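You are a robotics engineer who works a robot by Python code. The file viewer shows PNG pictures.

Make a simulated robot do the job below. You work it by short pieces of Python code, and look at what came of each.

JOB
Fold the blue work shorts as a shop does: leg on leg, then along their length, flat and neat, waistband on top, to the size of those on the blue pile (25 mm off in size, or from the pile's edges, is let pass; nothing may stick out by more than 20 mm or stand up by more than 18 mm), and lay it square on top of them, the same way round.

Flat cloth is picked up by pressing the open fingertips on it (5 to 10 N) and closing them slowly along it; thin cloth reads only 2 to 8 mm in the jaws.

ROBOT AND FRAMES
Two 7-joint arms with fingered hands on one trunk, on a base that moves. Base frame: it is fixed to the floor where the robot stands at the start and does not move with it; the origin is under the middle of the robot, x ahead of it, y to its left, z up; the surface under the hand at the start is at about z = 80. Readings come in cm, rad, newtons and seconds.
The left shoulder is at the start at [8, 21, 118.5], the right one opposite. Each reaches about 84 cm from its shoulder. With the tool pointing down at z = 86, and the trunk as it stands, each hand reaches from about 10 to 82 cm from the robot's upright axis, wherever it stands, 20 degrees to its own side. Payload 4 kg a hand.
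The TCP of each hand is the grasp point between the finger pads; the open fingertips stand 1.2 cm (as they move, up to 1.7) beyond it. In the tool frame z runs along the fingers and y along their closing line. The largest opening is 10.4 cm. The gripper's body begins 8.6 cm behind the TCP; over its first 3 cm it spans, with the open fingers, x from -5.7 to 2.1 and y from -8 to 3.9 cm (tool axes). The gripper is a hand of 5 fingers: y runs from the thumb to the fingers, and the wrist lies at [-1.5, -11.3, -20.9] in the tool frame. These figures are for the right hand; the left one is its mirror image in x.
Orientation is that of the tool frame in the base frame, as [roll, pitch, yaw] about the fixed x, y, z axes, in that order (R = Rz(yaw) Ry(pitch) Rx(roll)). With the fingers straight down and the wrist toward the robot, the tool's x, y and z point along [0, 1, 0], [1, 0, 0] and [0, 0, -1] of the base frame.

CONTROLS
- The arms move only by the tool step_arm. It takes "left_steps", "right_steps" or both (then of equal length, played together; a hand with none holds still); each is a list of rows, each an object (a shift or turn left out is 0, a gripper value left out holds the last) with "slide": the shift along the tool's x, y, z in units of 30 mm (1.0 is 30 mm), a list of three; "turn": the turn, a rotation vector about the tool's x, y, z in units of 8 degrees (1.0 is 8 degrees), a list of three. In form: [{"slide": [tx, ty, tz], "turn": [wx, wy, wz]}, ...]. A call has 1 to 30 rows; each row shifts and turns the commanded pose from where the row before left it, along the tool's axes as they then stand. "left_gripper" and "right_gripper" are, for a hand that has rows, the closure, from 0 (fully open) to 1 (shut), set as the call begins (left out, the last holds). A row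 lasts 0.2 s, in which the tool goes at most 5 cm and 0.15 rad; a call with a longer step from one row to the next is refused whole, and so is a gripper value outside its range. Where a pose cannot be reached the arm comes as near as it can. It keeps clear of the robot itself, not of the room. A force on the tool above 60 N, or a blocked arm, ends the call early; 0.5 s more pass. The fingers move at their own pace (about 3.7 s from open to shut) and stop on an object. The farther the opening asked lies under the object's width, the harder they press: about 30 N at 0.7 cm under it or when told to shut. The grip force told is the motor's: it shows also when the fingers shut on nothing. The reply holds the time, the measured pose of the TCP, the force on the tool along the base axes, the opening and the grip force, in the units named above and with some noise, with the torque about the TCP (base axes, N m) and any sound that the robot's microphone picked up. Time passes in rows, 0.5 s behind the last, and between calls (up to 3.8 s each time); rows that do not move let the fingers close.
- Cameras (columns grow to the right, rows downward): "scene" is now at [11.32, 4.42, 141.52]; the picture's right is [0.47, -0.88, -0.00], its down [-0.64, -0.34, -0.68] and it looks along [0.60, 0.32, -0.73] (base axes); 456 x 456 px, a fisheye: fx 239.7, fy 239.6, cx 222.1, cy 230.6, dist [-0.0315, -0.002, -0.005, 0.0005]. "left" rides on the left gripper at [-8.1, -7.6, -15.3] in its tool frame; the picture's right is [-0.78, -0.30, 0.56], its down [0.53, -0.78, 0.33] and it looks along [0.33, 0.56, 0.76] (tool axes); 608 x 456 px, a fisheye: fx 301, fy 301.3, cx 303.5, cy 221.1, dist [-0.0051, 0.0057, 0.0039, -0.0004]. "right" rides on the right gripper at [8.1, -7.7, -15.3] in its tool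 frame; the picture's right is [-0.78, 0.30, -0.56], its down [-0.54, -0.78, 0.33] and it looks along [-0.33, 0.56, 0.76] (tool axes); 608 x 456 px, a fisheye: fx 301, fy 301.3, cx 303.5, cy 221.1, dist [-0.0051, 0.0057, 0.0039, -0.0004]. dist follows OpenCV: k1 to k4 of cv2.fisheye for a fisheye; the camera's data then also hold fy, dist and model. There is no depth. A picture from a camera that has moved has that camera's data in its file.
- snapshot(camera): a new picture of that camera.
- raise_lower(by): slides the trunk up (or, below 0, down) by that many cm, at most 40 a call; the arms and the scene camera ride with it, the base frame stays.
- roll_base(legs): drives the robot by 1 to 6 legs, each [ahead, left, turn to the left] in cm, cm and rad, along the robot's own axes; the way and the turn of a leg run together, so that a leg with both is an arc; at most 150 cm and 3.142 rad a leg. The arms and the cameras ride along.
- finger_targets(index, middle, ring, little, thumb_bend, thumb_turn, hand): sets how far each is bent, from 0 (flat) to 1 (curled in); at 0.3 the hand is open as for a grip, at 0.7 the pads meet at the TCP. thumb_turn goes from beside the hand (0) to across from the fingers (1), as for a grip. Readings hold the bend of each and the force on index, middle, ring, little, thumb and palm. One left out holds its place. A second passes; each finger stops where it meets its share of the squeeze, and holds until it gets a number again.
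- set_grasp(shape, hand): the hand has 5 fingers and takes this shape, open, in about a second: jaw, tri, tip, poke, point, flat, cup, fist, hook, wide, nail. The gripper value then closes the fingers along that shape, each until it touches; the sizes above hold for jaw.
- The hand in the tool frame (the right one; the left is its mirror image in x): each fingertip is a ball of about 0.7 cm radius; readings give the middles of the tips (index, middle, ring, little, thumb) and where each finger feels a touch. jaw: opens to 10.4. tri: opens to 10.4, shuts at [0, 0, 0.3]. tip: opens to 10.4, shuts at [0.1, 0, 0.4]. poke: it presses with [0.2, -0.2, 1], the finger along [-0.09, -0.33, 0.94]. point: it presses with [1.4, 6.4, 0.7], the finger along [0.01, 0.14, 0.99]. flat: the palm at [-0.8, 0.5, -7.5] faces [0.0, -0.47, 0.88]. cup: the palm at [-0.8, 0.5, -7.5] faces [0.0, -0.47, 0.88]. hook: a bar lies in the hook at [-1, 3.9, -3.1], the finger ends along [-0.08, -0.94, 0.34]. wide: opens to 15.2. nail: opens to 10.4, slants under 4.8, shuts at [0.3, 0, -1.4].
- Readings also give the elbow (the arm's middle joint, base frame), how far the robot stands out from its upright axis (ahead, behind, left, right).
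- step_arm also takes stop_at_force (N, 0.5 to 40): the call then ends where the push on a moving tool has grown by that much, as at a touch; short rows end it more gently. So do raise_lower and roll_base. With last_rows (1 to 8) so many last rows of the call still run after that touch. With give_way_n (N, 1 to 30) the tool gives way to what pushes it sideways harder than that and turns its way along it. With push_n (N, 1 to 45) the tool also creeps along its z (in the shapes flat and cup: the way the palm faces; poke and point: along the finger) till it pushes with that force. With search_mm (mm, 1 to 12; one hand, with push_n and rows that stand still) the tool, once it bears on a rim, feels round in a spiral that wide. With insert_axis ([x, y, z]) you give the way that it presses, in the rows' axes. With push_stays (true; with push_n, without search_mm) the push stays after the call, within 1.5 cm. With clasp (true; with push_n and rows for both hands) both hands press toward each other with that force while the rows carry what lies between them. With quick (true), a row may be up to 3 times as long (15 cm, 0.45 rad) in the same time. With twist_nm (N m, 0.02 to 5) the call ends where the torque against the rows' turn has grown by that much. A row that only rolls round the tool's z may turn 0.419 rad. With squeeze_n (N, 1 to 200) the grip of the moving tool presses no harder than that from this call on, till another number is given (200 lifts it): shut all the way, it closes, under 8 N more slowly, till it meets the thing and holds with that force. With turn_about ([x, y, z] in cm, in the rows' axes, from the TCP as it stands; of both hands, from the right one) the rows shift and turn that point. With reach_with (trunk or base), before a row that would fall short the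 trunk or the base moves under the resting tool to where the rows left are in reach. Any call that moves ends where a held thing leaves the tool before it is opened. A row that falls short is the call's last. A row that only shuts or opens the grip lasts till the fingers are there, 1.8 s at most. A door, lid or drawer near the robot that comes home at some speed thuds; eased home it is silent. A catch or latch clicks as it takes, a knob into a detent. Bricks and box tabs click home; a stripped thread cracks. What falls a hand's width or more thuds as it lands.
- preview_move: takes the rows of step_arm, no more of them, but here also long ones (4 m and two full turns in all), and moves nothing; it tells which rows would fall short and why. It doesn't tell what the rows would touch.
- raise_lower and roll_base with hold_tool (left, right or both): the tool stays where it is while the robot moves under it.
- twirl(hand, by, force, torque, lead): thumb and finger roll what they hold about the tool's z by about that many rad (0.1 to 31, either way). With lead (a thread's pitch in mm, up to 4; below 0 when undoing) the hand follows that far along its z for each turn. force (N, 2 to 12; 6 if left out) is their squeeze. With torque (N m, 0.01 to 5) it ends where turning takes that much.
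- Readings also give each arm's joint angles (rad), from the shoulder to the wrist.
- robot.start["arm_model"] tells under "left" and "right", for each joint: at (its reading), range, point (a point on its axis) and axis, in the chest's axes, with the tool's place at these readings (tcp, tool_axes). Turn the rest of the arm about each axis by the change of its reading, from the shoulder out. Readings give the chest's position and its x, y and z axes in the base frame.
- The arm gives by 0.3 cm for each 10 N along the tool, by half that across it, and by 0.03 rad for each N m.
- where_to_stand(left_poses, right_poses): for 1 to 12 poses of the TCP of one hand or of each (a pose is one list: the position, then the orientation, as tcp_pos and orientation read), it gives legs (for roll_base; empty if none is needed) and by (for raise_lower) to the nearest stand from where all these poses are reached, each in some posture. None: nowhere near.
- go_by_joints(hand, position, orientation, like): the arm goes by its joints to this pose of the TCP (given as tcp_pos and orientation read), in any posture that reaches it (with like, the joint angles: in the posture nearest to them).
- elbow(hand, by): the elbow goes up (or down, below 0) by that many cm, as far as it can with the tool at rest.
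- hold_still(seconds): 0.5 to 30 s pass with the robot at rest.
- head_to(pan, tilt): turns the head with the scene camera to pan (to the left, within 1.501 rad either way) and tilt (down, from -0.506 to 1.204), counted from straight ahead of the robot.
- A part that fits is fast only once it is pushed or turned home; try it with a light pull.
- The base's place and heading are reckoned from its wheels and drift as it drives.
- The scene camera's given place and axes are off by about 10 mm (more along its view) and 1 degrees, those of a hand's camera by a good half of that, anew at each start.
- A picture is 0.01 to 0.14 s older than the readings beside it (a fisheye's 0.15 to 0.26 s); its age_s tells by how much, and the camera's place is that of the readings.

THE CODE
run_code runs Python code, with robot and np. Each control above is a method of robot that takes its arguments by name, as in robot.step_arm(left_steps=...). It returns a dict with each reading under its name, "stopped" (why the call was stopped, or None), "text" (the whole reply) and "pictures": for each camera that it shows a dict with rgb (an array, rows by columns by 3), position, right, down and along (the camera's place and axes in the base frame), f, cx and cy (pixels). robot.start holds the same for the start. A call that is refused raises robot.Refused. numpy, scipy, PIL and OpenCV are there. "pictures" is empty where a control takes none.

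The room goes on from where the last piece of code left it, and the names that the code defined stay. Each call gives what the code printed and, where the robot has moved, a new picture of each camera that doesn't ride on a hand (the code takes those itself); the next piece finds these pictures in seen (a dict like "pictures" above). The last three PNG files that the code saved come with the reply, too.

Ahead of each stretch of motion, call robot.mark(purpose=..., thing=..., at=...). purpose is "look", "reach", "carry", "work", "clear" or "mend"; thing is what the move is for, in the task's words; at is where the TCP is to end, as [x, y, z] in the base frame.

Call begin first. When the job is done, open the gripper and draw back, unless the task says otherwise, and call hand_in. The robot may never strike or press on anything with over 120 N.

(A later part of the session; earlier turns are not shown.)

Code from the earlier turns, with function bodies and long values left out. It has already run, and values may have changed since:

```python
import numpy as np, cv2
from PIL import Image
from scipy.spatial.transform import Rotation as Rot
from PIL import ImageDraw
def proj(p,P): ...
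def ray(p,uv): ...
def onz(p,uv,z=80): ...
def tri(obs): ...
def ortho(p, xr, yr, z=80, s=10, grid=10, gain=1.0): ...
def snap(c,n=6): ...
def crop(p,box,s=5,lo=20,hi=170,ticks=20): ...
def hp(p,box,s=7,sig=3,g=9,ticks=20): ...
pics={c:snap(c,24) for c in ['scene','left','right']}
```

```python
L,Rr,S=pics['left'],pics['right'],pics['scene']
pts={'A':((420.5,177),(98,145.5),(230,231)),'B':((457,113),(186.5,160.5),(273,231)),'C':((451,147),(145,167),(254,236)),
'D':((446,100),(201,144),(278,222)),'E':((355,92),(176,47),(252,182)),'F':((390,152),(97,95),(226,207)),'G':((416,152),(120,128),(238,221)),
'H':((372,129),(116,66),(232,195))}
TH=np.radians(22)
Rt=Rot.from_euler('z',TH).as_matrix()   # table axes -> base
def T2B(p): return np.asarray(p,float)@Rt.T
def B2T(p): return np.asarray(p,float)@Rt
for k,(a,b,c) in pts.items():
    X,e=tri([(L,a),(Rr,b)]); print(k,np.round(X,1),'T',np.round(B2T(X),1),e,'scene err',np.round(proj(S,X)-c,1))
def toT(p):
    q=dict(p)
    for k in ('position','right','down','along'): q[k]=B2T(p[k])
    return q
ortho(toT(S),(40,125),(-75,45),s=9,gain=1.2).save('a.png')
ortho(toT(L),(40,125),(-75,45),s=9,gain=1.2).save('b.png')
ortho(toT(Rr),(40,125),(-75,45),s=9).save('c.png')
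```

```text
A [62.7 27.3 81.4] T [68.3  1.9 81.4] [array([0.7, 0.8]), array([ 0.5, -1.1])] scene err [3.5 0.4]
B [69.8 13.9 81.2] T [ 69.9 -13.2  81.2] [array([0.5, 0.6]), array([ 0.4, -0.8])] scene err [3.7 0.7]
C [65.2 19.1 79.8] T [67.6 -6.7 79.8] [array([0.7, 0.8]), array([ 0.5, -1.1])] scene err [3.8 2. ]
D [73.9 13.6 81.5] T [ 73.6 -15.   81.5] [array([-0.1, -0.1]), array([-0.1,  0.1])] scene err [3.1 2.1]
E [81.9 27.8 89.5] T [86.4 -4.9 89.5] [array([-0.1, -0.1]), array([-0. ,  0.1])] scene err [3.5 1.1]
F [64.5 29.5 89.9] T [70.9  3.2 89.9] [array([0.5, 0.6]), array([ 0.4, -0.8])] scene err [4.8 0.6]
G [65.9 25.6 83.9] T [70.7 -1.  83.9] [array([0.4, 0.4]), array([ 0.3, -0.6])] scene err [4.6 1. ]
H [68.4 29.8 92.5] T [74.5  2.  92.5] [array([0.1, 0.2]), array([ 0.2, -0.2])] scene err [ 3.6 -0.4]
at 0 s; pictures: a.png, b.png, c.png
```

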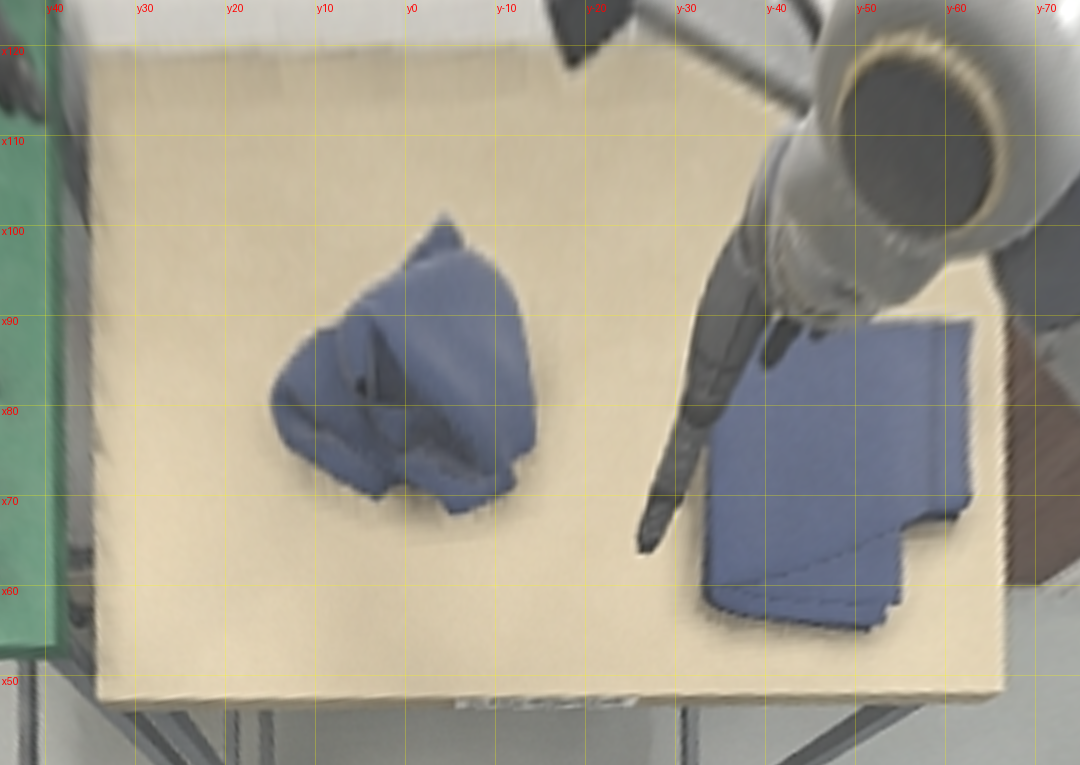

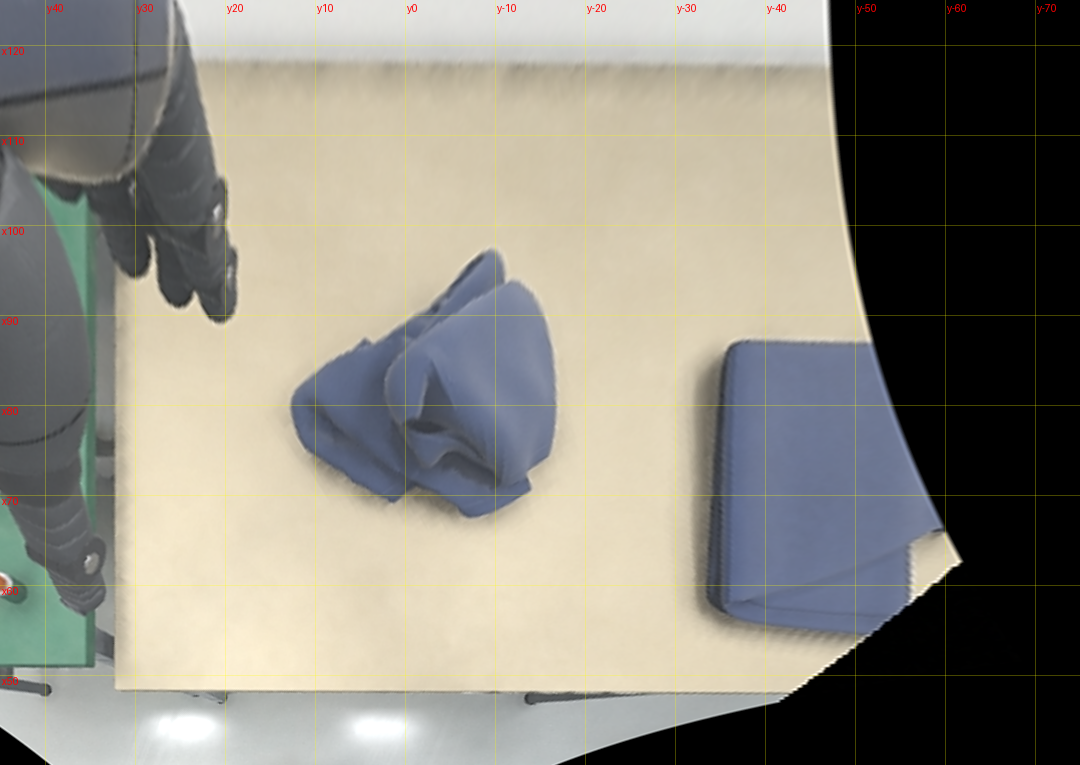

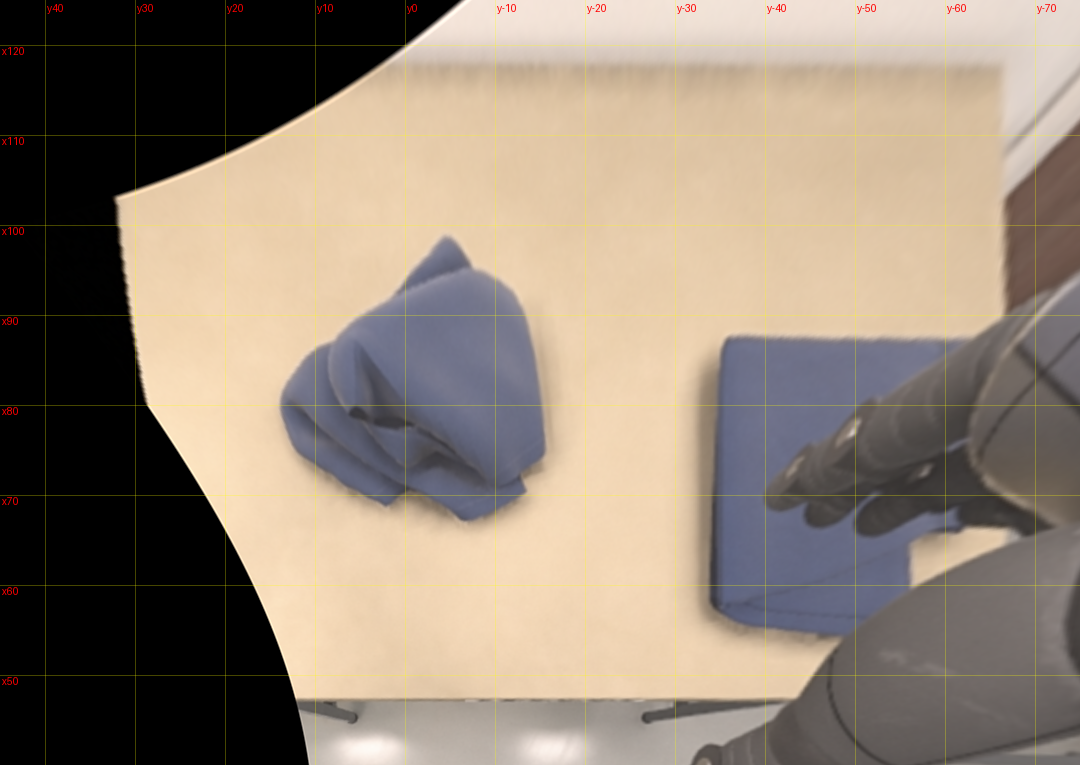

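```python
robot.mark(purpose="reach",thing="blue work shorts",at=[64,24,109])
r=robot.roll_base(legs=[[19.8,0.7,0.385]])
print(r['text'])
r=robot.head_to(pan=-0.08,tilt=0.92)
last=r
def snapT(c,n=8): return toT(snap(c,n))
P={c:snapT(c,12) for c in ['scene','left','right']}
for c in P:
    im=Image.fromarray(P[c]['rgb'].astype(np.uint8)); im.resize((im.width*2,im.height*2),Image.LANCZOS).save(f'{c}.png')
```

```text
clock: 2.4
left_tcp_pos: [44.9, 56.67, 112.65]
left_orientation: [-3.138, 0.002, 1.955]
left_wrist_force: [1.5, -0.7, -1.2]
left_ft_torque: [0.05, 0.18, 0.04]
left_grip_width: 10.36
left_gripper_force: 0.1
left_shape: jaw
left_bend: [0.3, 0.3, 0.3, 0.3, 0.3, 0.97]
left_finger forces: [0.1, 0.0, 0.1, 0.0, 0.0, 0.1]
left_fingertips: [[-0.53, 5.84, 0.37], [1.15, 5.91, 0.5], [2.81, 6.02, 0.04], [4.32, 5.78, -1.85], [0.03, -5.9, 0.12]]
left_joint angles: [1.395, 1.443, -0.829, 1.806, 1.388, -1.707, 0.278]
left_elbow: [11.6, 55.5, 113.3]
right_tcp_pos: [64.88, 23.76, 108.86]
right_orientation: [-3.14, 0.002, 1.955]
right_wrist_force: [-0.3, -1.4, 0.1]
right_ft_torque: [0.21, 0.03, 0.18]
right_grip_width: 10.36
right_gripper_force: 0.1
right_shape: jaw
right_bend: [0.3, 0.3, 0.3, 0.3, 0.3, 0.97]
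right_finger forces: [0.1, 0.0, 0.1, 0.0, 0.0, 0.0]
right_fingertips: [[0.59, 5.74, 0.3], [-1.11, 5.85, 0.38], [-2.84, 5.89, -0.04], [-4.31, 5.7, -1.9], [-0.02, -5.9, 0.16]]
right_joint angles: [0.234, 1.726, -1.295, 1.649, 1.105, -1.712, 1.326]
right_elbow: [64.5, -9.6, 122.6]
trunk travel left (down, up): [-56.0, 28.0]
robot x, y, heading: [19.61, 4.08, 0.387]
stands out: [57.0, 27.0, 57.0, 36.0]
chest position: [19.73, 4.63, 118.48]
chest axes: [[0.9276, 0.3736, -0.0025], [-0.3736, 0.9276, -0.0012], [0.0019, 0.002, 1.0]]
head pan, tilt: [0.489, 0.815]
at 4 s; pictures: scene, scene.png, left.png, right.png
```

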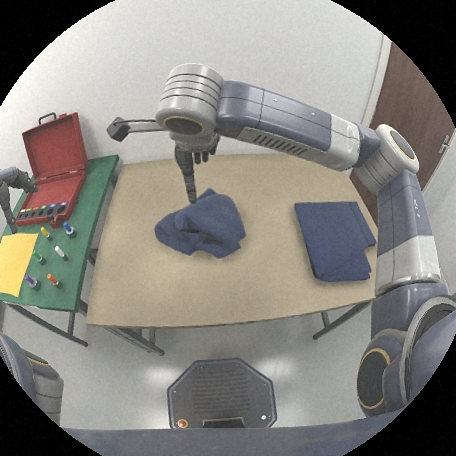

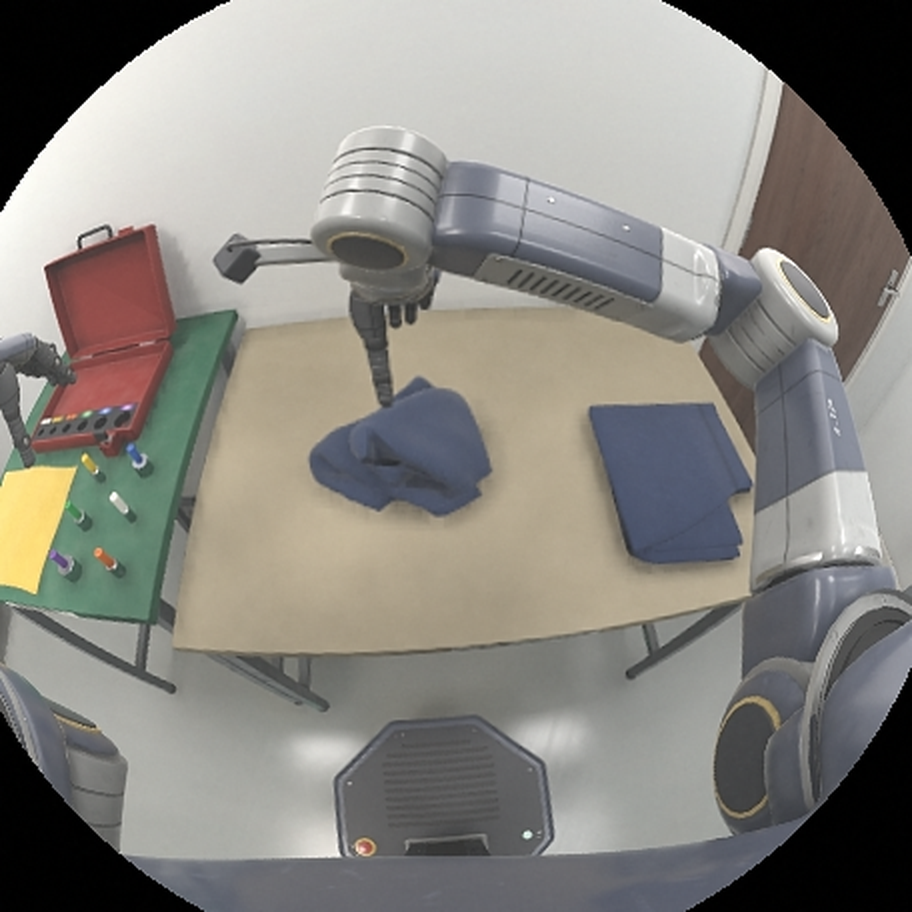

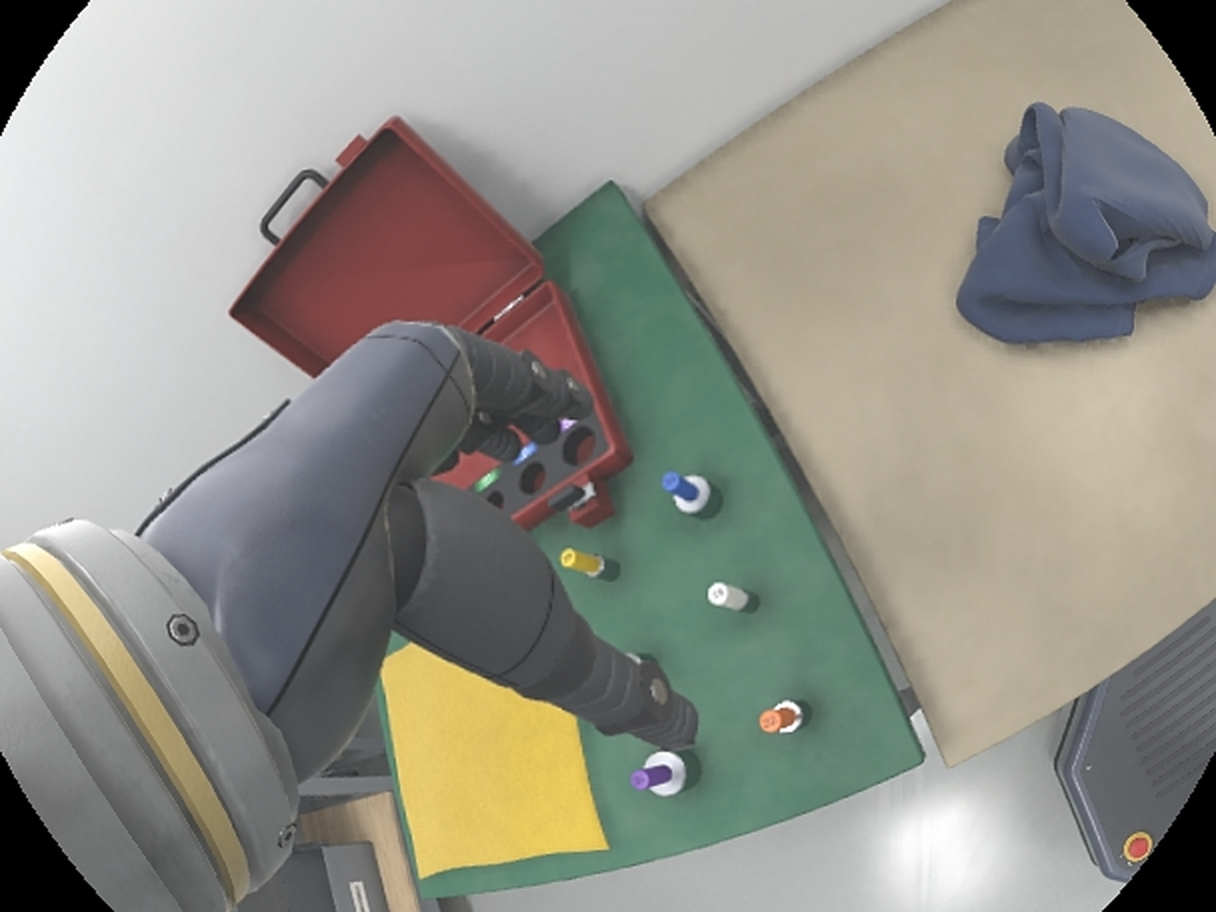

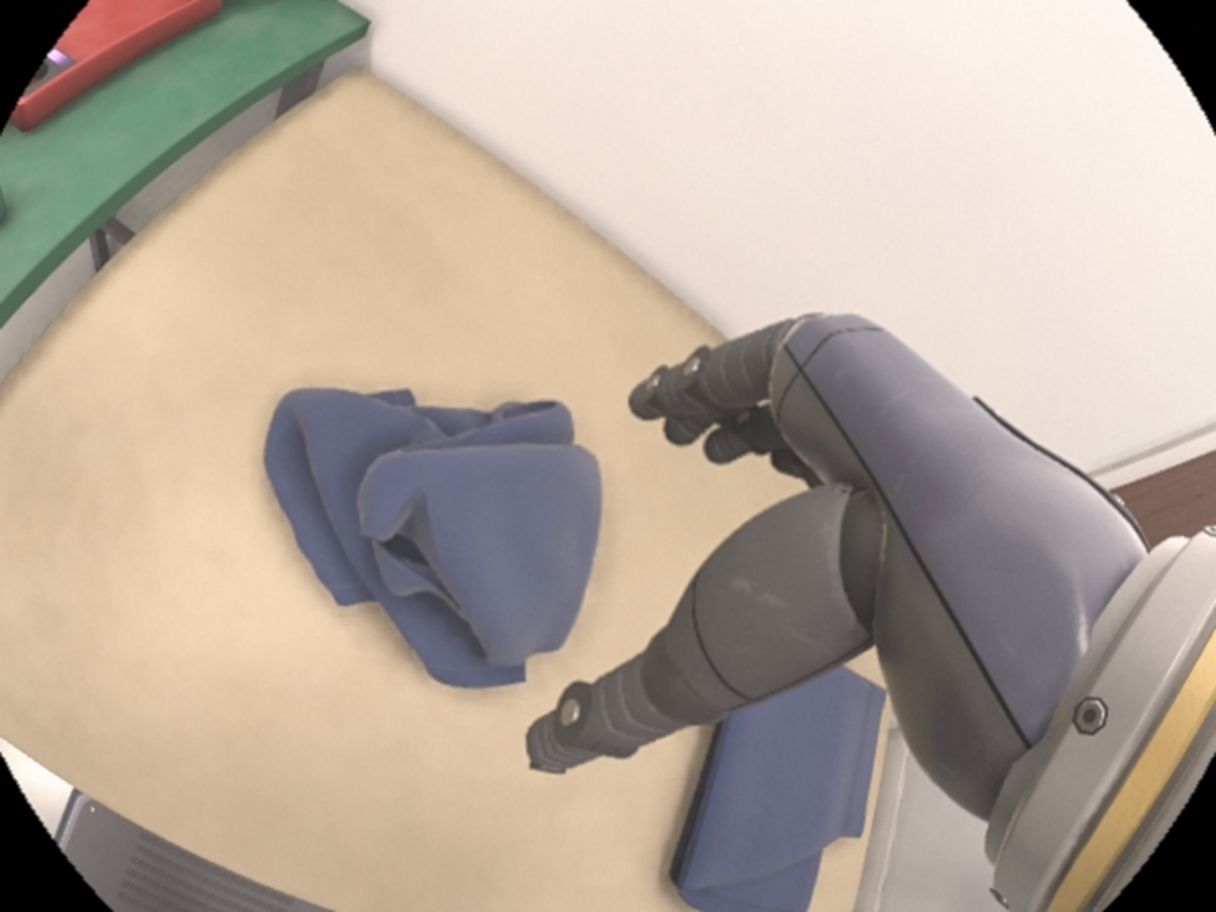

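```python
P={c:snapT(c,24) for c in ['scene','left','right']}
P1=P
crop(P['left'],(465,40,608,185),s=7,lo=20,hi=160).save('a.png')
crop(P['right'],(120,180,315,355),s=6,lo=40,hi=180).save('b.png')
hp(P['right'],(120,180,315,355),s=6).save('c.png')
```

```text
at 4 s; pictures: a.png, b.png, c.png
```

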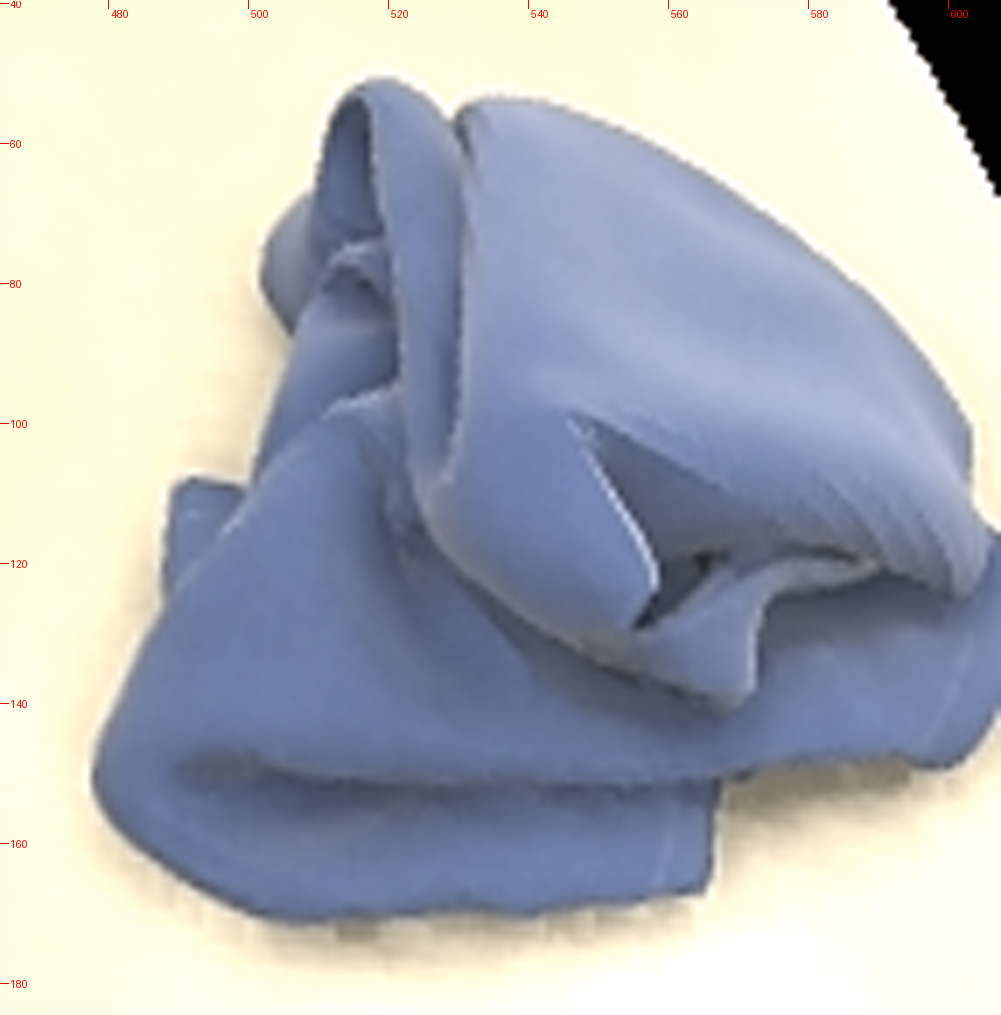

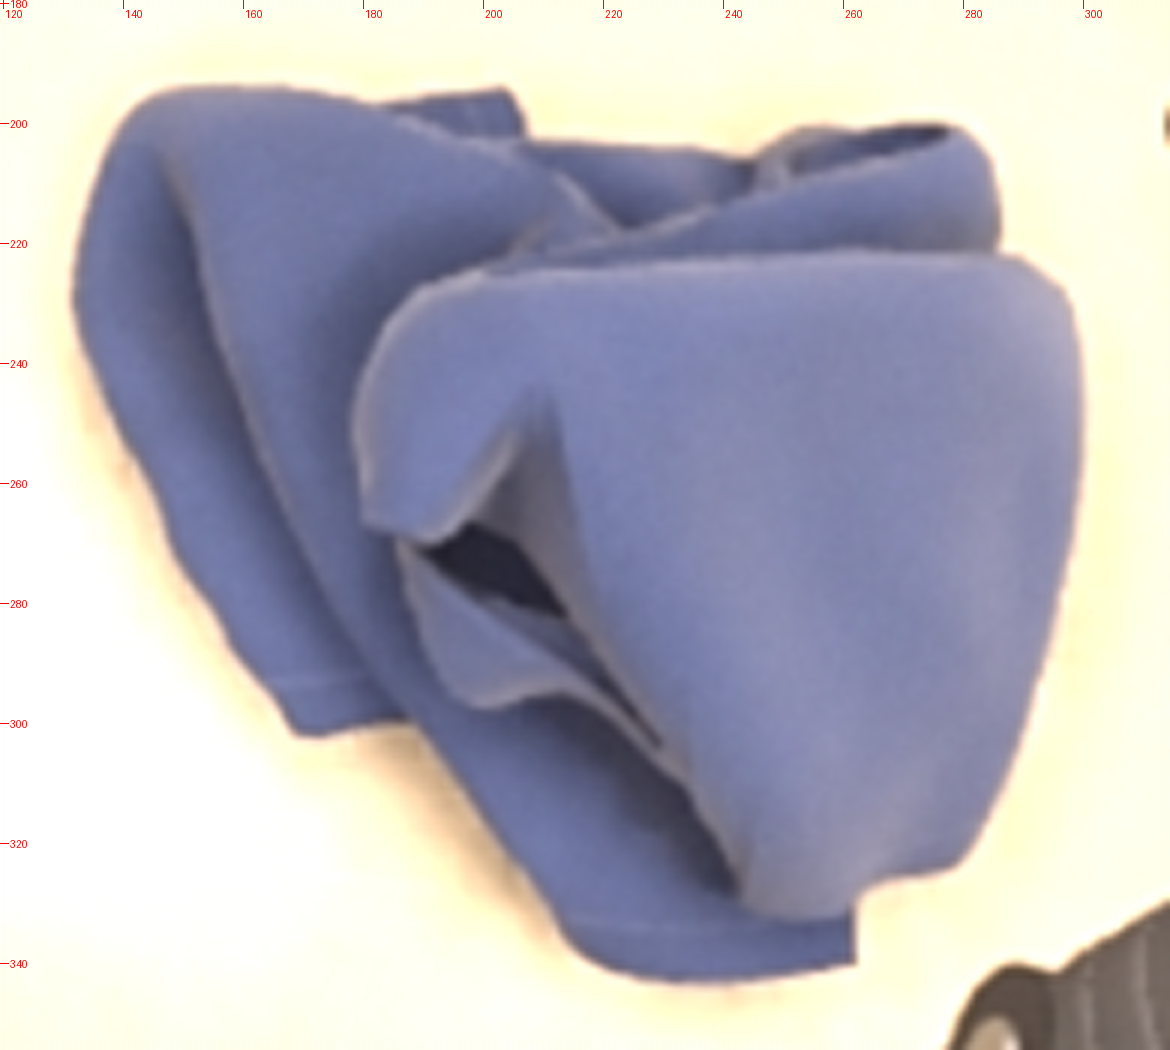

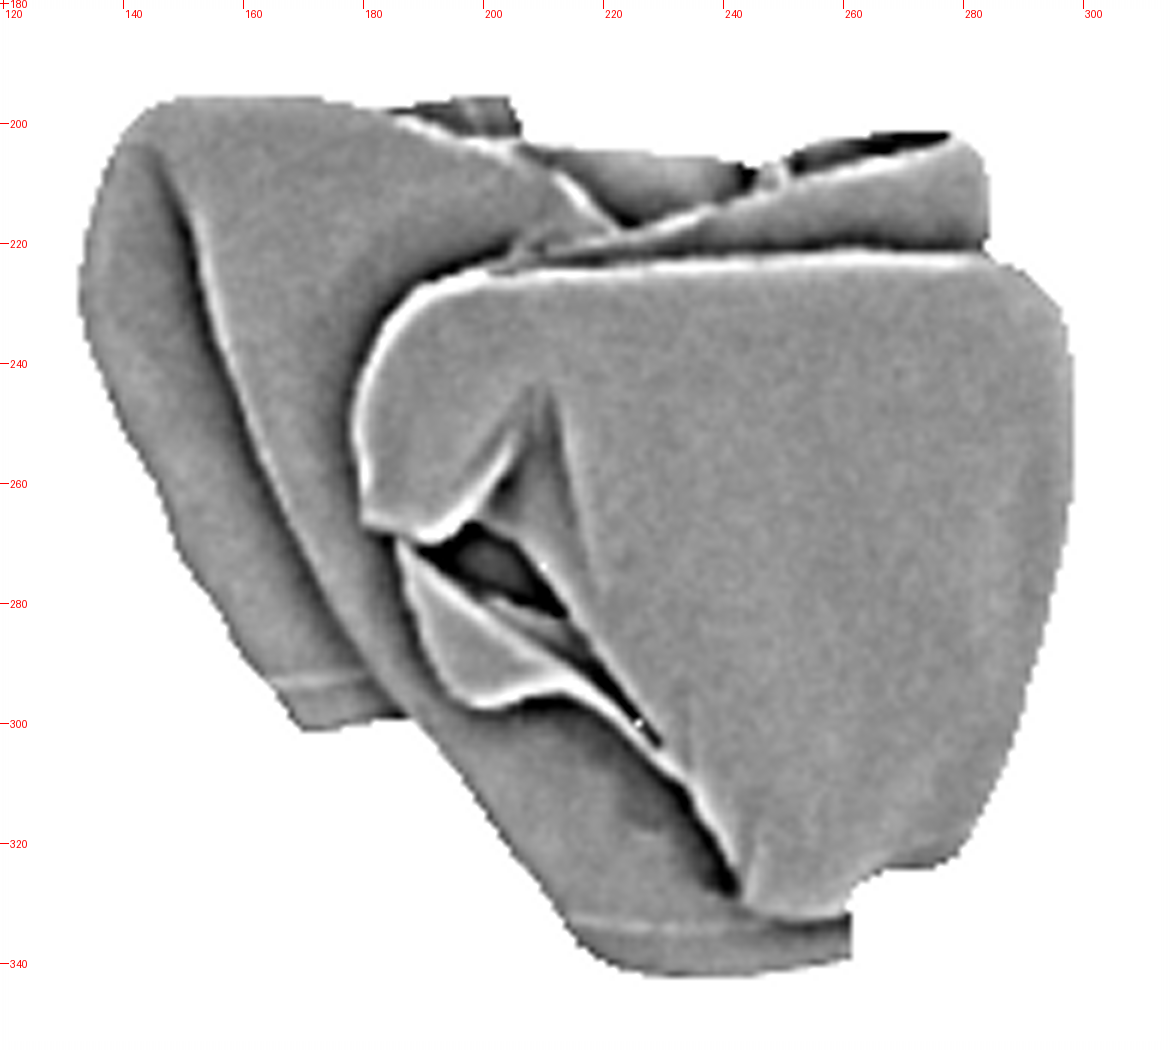

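```python
hp(P['right'],(325,320,455,456),s=8).save('a.png')
crop(P['right'],(325,320,455,456),s=8,lo=40,hi=170).save('b.png')
ortho(P['scene'],(50,92),(-68,-28),z=82,s=24,grid=5,gain=1.7).save('c.png')
L,Rr,S=P['left'],P['right'],P['scene']
for k,(a,b) in {'K':((489,108),(203.5,194.5)),'A':((565,166.5),(169,301.5)),'F':((555,129.5),(180,266.5)),'E':((518,52),(279,201)),'D':((603,101),(278,323))}.items():
    print(k,tri([(L,a),(Rr,b)]))
print('B',onz(Rr,(262,340),81))
```

```text
K (array([86.12560775,  4.98117226, 81.10012554]), [array([0.9, 1.1]), array([ 0.8, -1.4])])
A (array([68.71137756,  1.56948234, 80.33146005]), [array([1.4, 1.3]), array([ 0.6, -2.2])])
F (array([71.61999392,  3.10437893, 88.7756678 ]), [array([0.9, 0.9]), array([ 0.6, -1.4])])
E (array([88.07348231, -5.10032912, 88.09473087]), [array([-0.6, -0.3]), array([-0. ,  0.8])])
D (array([ 73.94712574, -16.18711609,  79.47242479]), [array([0.9, 1. ]), array([ 0.6, -1.4])])
B [ 69.55667944 -13.82992974  81.        ]
at 4 s; pictures: a.png, b.png, c.png
```

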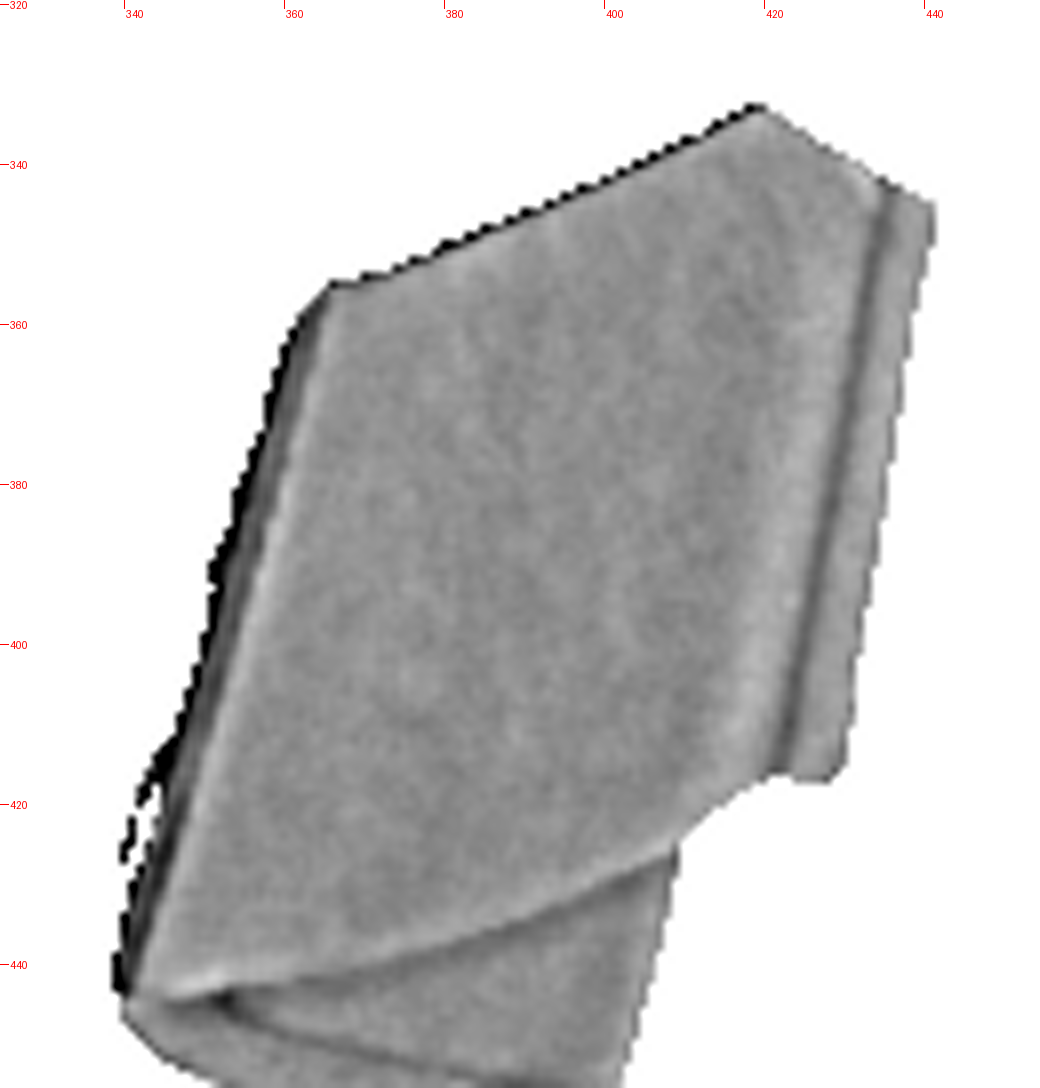

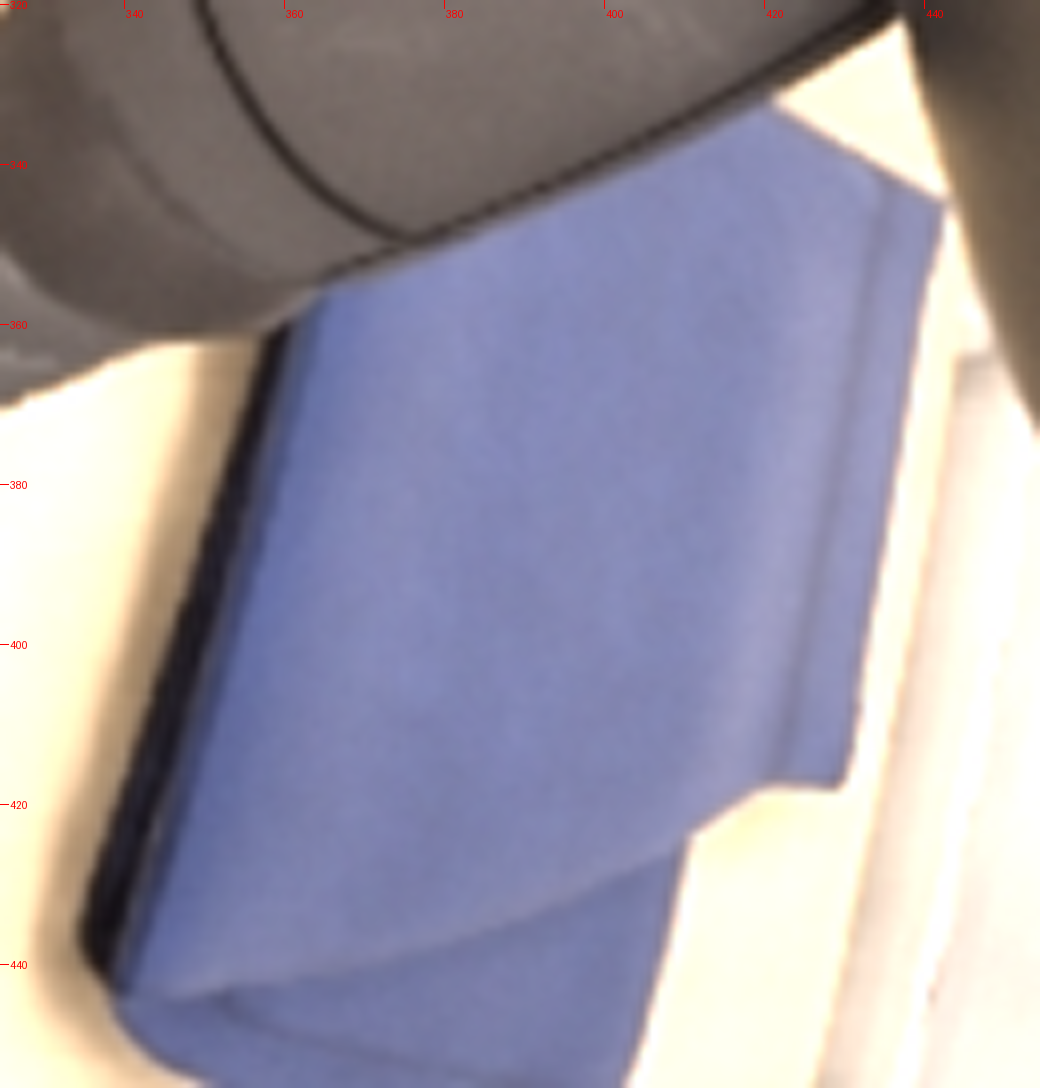

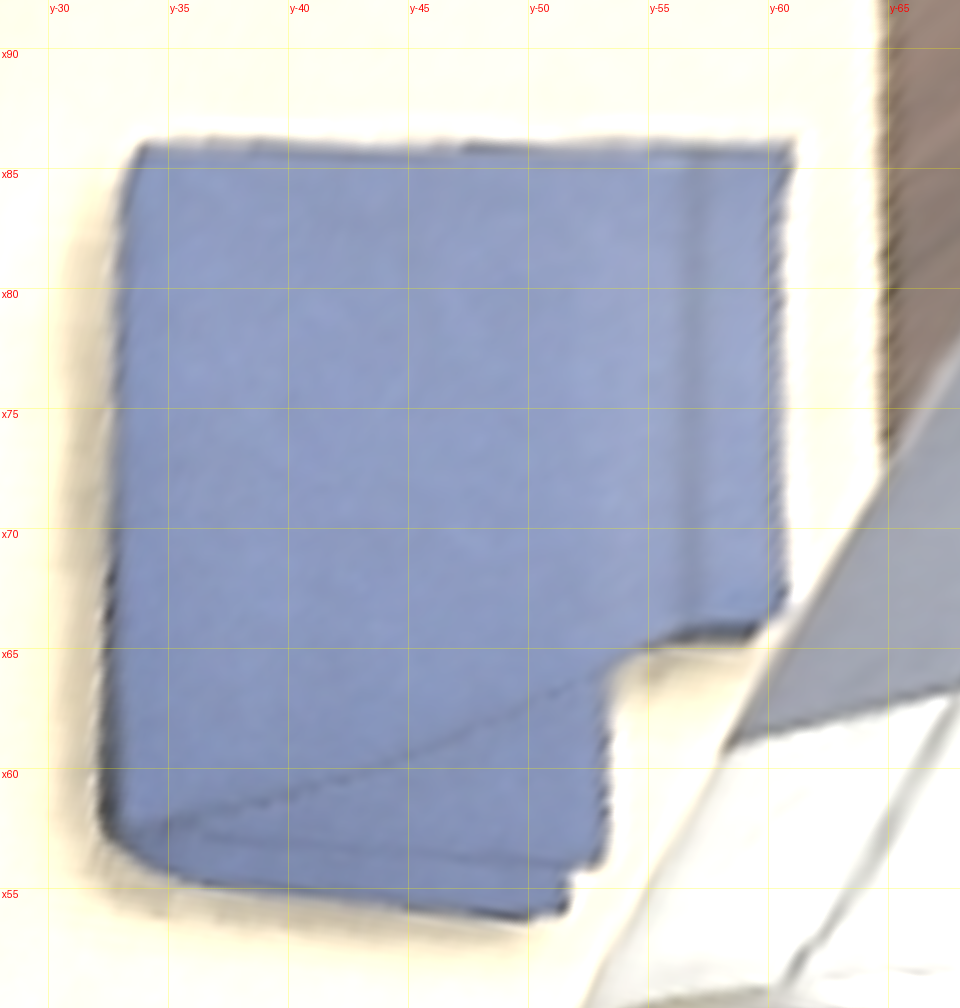

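```python
ortho(P['right'],(62,94),(-20,18),z=80.5,s=28,grid=2,gain=1.4).save('a.png')
from scipy.spatial.transform import Slerp
from scipy.interpolate import CubicSpline, PchipInterpolator
R0=np.array([[0,1,0],[1,0,0],[0,0,-1.]])
def ori(psi=0,pitch=0,lean=0):
    # psi: yaw of the closing line (deg); pitch>0: fingers point forward (toward tool y); lean>0: hand leans toward tool +x
    return Rot.from_euler('z',psi,degrees=True).as_matrix()@R0@Rot.from_euler('x',-pitch,degrees=True).as_matrix()@Rot.from_euler('y',-lean,degrees=True).as_matrix()
def pose(h,r=None):
    r=r or last
    return B2T(r[h+'_tcp_pos']), Rt.T@Rot.from_euler('xyz',r[h+'_orientation']).as_matrix()
def rows_from(ps,Rs):
    rows=[]
    for i in range(1,len(ps)):
        s=Rs[i-1].T@(ps[i]-ps[i-1])/3.0
        w=Rot.from_matrix(Rs[i-1].T@Rs[i]).as_rotvec()/np.radians(8)
        rows.append({'slide':[float(x) for x in s],'turn':[float(x) for x in w]})
    return rows
def plan(way,v=3.5,w=0.13,ease=True,start=None):
    # way: {hand:[(pos,R),...]} equal counts; smooth path through the points
    K={h:[start[h] if start else pose(h)]+[(np.asarray(p,float),R) for p,R in ws] for h,ws in way.items()}
    n=len(next(iter(K.values())))
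    seg=[max(max(np.linalg.norm(k[i+1][0]-k[i][0])/v,Rot.from_matrix(k[i][1].T@k[i+1][1]).magnitude()/w) for k in K.values())+1e-3 for i in range(n-1)]
    t=np.r_[0,np.cumsum(seg)]
    N=max(1,int(np.ceil(t[-1]*(1.1 if ease else 1))))
    while True:
        u=np.linspace(0,1,N+1)
        if ease and N>4:
            wts=np.ones(N); wts[0]=wts[-1]=0.5; wts[1]=wts[-2]=0.85; u=np.r_[0,np.cumsum(wts)]/wts.sum()
        tt=np.clip(u*t[-1],0,t[-1]); out={}; ok=True
        for h,k in K.items():
            ps=PchipInterpolator(t,np.array([a for a,b in k]))(tt)
            Rs=Slerp(t,Rot.from_matrix(np.array([b for a,b in k])))(tt).as_matrix()
            out[h]=rows_from(ps,Rs)
            for q in out[h]:
                if np.linalg.norm(q['slide'])*3>min(4.9,v*1.4) or np.linalg.norm(q['turn'])*np.radians(8)>0.148: ok=False
        if ok: return out
        N+=1
def show(r):
    for h in ('left','right'):
        p,R=pose(h,r)
        print(h,'T',np.round(p,2),'y',np.round(R[:,1],2),'z',np.round(R[:,2],2),'F',np.round(B2T(r[h+'_wrist_force']),1),'w',r[h+'_grip_width'],'gf',r[h+'_gripper_force'],'ff',r[h+'_finger forces'],'elb',np.round(B2T(r[h+'_elbow']),0))
    print('t',r['clock'],'stopped',r['stopped'],'chest',np.round(B2T(r['chest position']),1))
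    extra=[l for l in r['text'].split('\n') if not l.startswith(('left_','right_','clock','trunk travel','robot x','stands out','chest','head pan'))]
    if extra: print(extra)
def prev(way,**kw):
    pl=plan(way,**kw)
    a={h+'_steps':v for h,v in pl.items()}
    n=len(next(iter(pl.values())))
    if n>30:
        pl=plan(way,v=4.9,w=0.148,ease=False,start=kw.get('start')); a={h+'_steps':v[:30] for h,v in pl.items()}; print('(long:',n,len(next(iter(pl.values()))),')')
    print(n,'rows:',robot.preview_move(**a)['text'])
def go(way,grip={},v=3.5,w=0.13,ease=True,quiet=False,**kw):
    global last
    pl=plan(way,v=v,w=w,ease=ease); n=len(next(iter(pl.values())))
    for i in range(0,n,30):
        a={h+'_steps':rows[i:i+30] for h,rows in pl.items()}
        if i==0: a.update({h+'_gripper':g for h,g in grip.items()})
        last=robot.step_arm(**a,**kw)
        if last['stopped']: break
    if not quiet: show(last)
    return last
def mark(purpose,thing,at): robot.mark(purpose=purpose,thing=thing,at=[float(x) for x in np.round(T2B(at),1)])
show(last)
print(np.round(ori(60,0,15),2))
prev({'right':[((68,7,96),ori(60,0,18)),((71,4,84),ori(60,0,18))]})
```

```text
left T [ 62.86  35.73 112.64] y [ 1.  0. -0.] z [-0. -0. -1.] F [ 1.6 -0.2 -1.8] w 10.36 gf 0.0 ff [0.0, 0.1, 0.1, 0.1, 0.0, 0.1] elb [ 32.  47. 113.]
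right T [ 69.07  -2.28 108.86] y [ 1.  0. -0.] z [-0. -0. -1.] F [0.5 0.7 0.2] w 10.36 gf 0.0 ff [0.0, 0.0, 0.0, 0.0, 0.0, 0.0] elb [ 56. -33. 123.]
t 3.8 stopped None chest [ 20.   -3.1 118.5]
[[-0.84  0.5   0.22]
 [ 0.48  0.87 -0.13]
 [-0.26  0.   -0.97]]
14 rows: every row is in reach
right fingertips at the last pose, as now bent (base frame): [[64.6, 36.0, 83.6], [66.2, 35.9, 84.0], [67.7, 35.7, 84.9], [68.5, 35.4, 87.2], [63.5, 24.4, 83.9]]
at 4 s; pictures: scene, a.png
```

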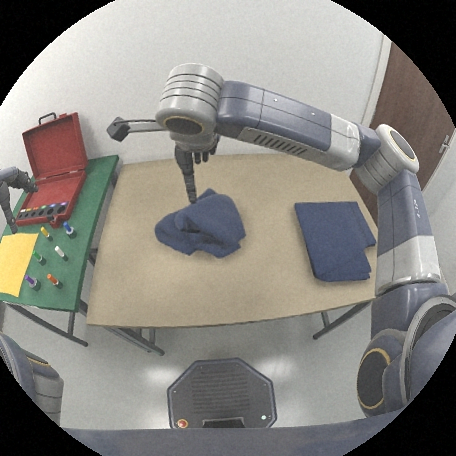

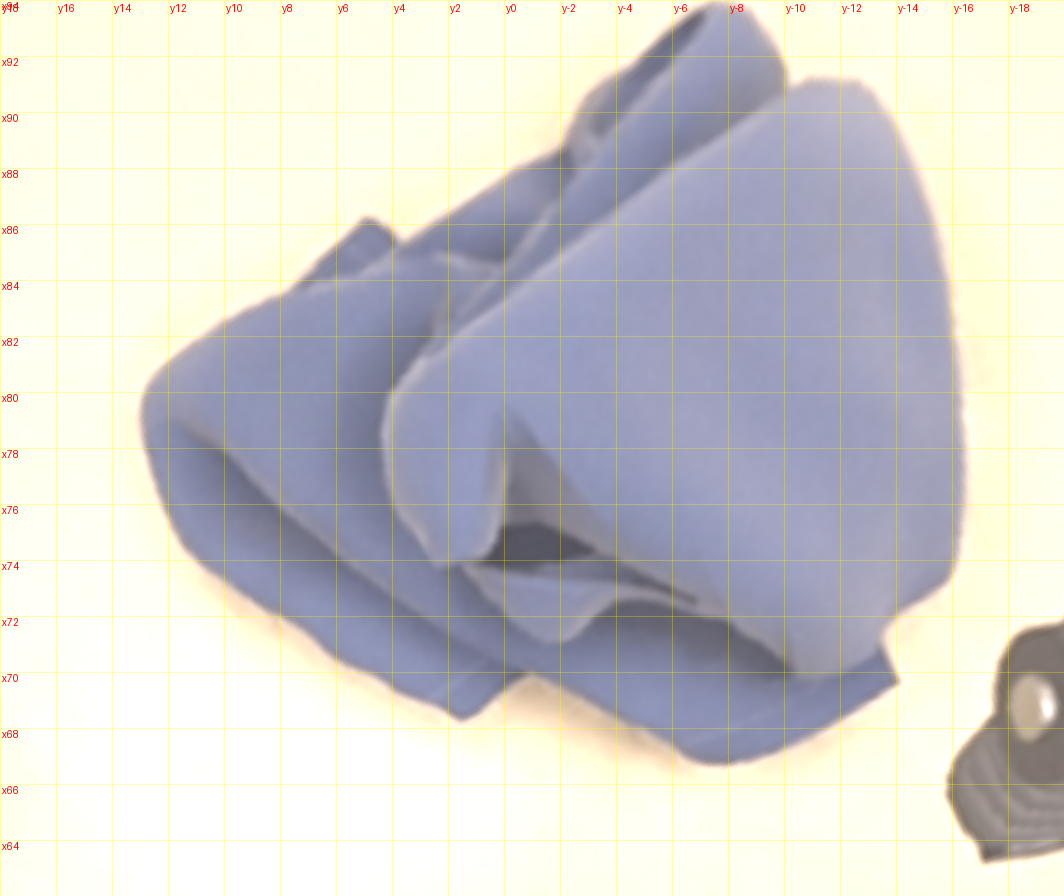

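```python
way={'left':[((67,14,102),ori(35)),((70.5,5,88),ori(58,0,6))],
     'right':[((68,-24,106),ori(0)),((68,-30,105),ori(0))]}
prev(way)
way={'left':[((67,14,102),ori(35)),((70.5,5,88),ori(58,0,6)),((71.2,4.8,81),ori(58,0,6))],
     'right':[((68,-24,106),ori(0)),((68,-30,105),ori(0)),((68,-30,105),ori(0))]}
prev(way)
```

```text
14 rows: every row is in reach
left fingertips at the last pose, as now bent (base frame): [[65.0, 36.5, 87.8], [63.4, 36.9, 87.5], [61.7, 37.3, 87.7], [60.0, 37.3, 89.5], [62.4, 25.1, 87.8]]
right fingertips at the last pose, as now bent (base frame): [[79.4, 0.3, 104.7], [80.1, -1.3, 104.6], [80.7, -2.8, 105.0], [81.1, -4.3, 106.9], [68.7, -4.7, 104.8]]
16 rows: every row is in reach
left fingertips at the last pose, as now bent (base frame): [[65.7, 36.6, 80.8], [64.1, 37.0, 80.5], [62.4, 37.4, 80.8], [60.7, 37.4, 82.5], [63.1, 25.2, 80.8]]
right fingertips at the last pose, as now bent (base frame): [[79.3, 0.3, 104.7], [80.1, -1.3, 104.6], [80.7, -2.9, 105.0], [81.1, -4.3, 106.9], [68.7, -4.7, 104.8]]
at 4 s; pictures: scene
```

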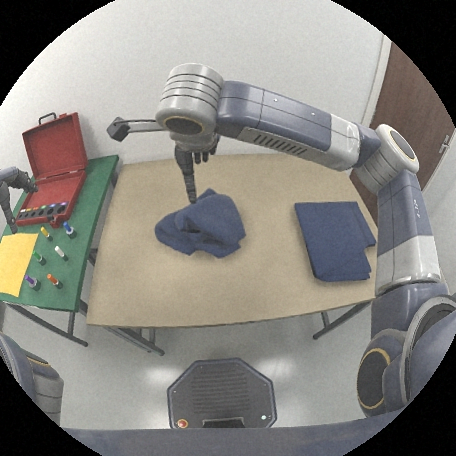

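```python
mark("reach","blue work shorts",(71.5,4.9,85))
way={'left':[((67,14,101),ori(35)),((71.3,5.0,85.5),ori(59))],
     'right':[((68,-24,106),ori(0)),((68,-30,105),ori(0))]}
go(way,grip={'left':0.45})
print(last['left_fingertips'])
def full(p,s=2,marks=(),gain=1.0):
    im=Image.fromarray(np.clip(p['rgb']*gain,0,255).astype(np.uint8)); im=im.resize((im.width*s,im.height*s),Image.LANCZOS); d=ImageDraw.Draw(im)
    for m in marks:
        u,v=(proj(p,m)+.5)*s; d.ellipse([u-3,v-3,u+3,v+3],outline=(255,0,0))
    return im
def tips(h,r=None):
    r=r or last; p,R=pose(h,r); return p+np.array(r[h+'_fingertips'])@R.T
P={c:snapT(c,8) for c in ['scene','left','right']}
t=tips('left'); t0=t.copy(); t0[:,2]=80.5
full(P['left'],marks=list(t)+list(t0[[0,1,4]]),gain=1.3).save('a.png')
full(P['scene'],marks=list(t)+list(tips('right')),gain=1.2).save('b.png')
full(P['right'],marks=list(tips('right'))).save('c.png')
```

```text
left T [71.18  4.86 85.51] y [0.52 0.86 0.  ] z [-0.  0. -1.] F [ 0.7 -0.1 -0.9] w 5.67 gf 0.0 ff [0.0, 0.0, 0.0, 0.1, 0.0, 0.0] elb [ 57.  24. 114.]
right T [ 67.9  -30.07 105.03] y [ 1.  0. -0.] z [-0. -0. -1.] F [0.6 1.3 0.4] w 10.36 gf 0.1 ff [0.0, 0.0, 0.0, 0.0, 0.0, 0.0] elb [ 38. -52. 115.]
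t 7.6 stopped None chest [ 20.   -3.4 118.5]
["left joints allow a turn about the tool's z of: [1.745, -1.222]", "right joints allow a turn about the tool's z of: [1.222, -2.443]"]
[[-0.58, 3.57, 0.34], [1.15, 3.59, 0.24], [2.69, 3.55, -0.06], [4.31, 3.74, -1.24], [0.01, -3.63, 0.28]]
at 8 s; pictures: scene, a.png, b.png, c.png
```

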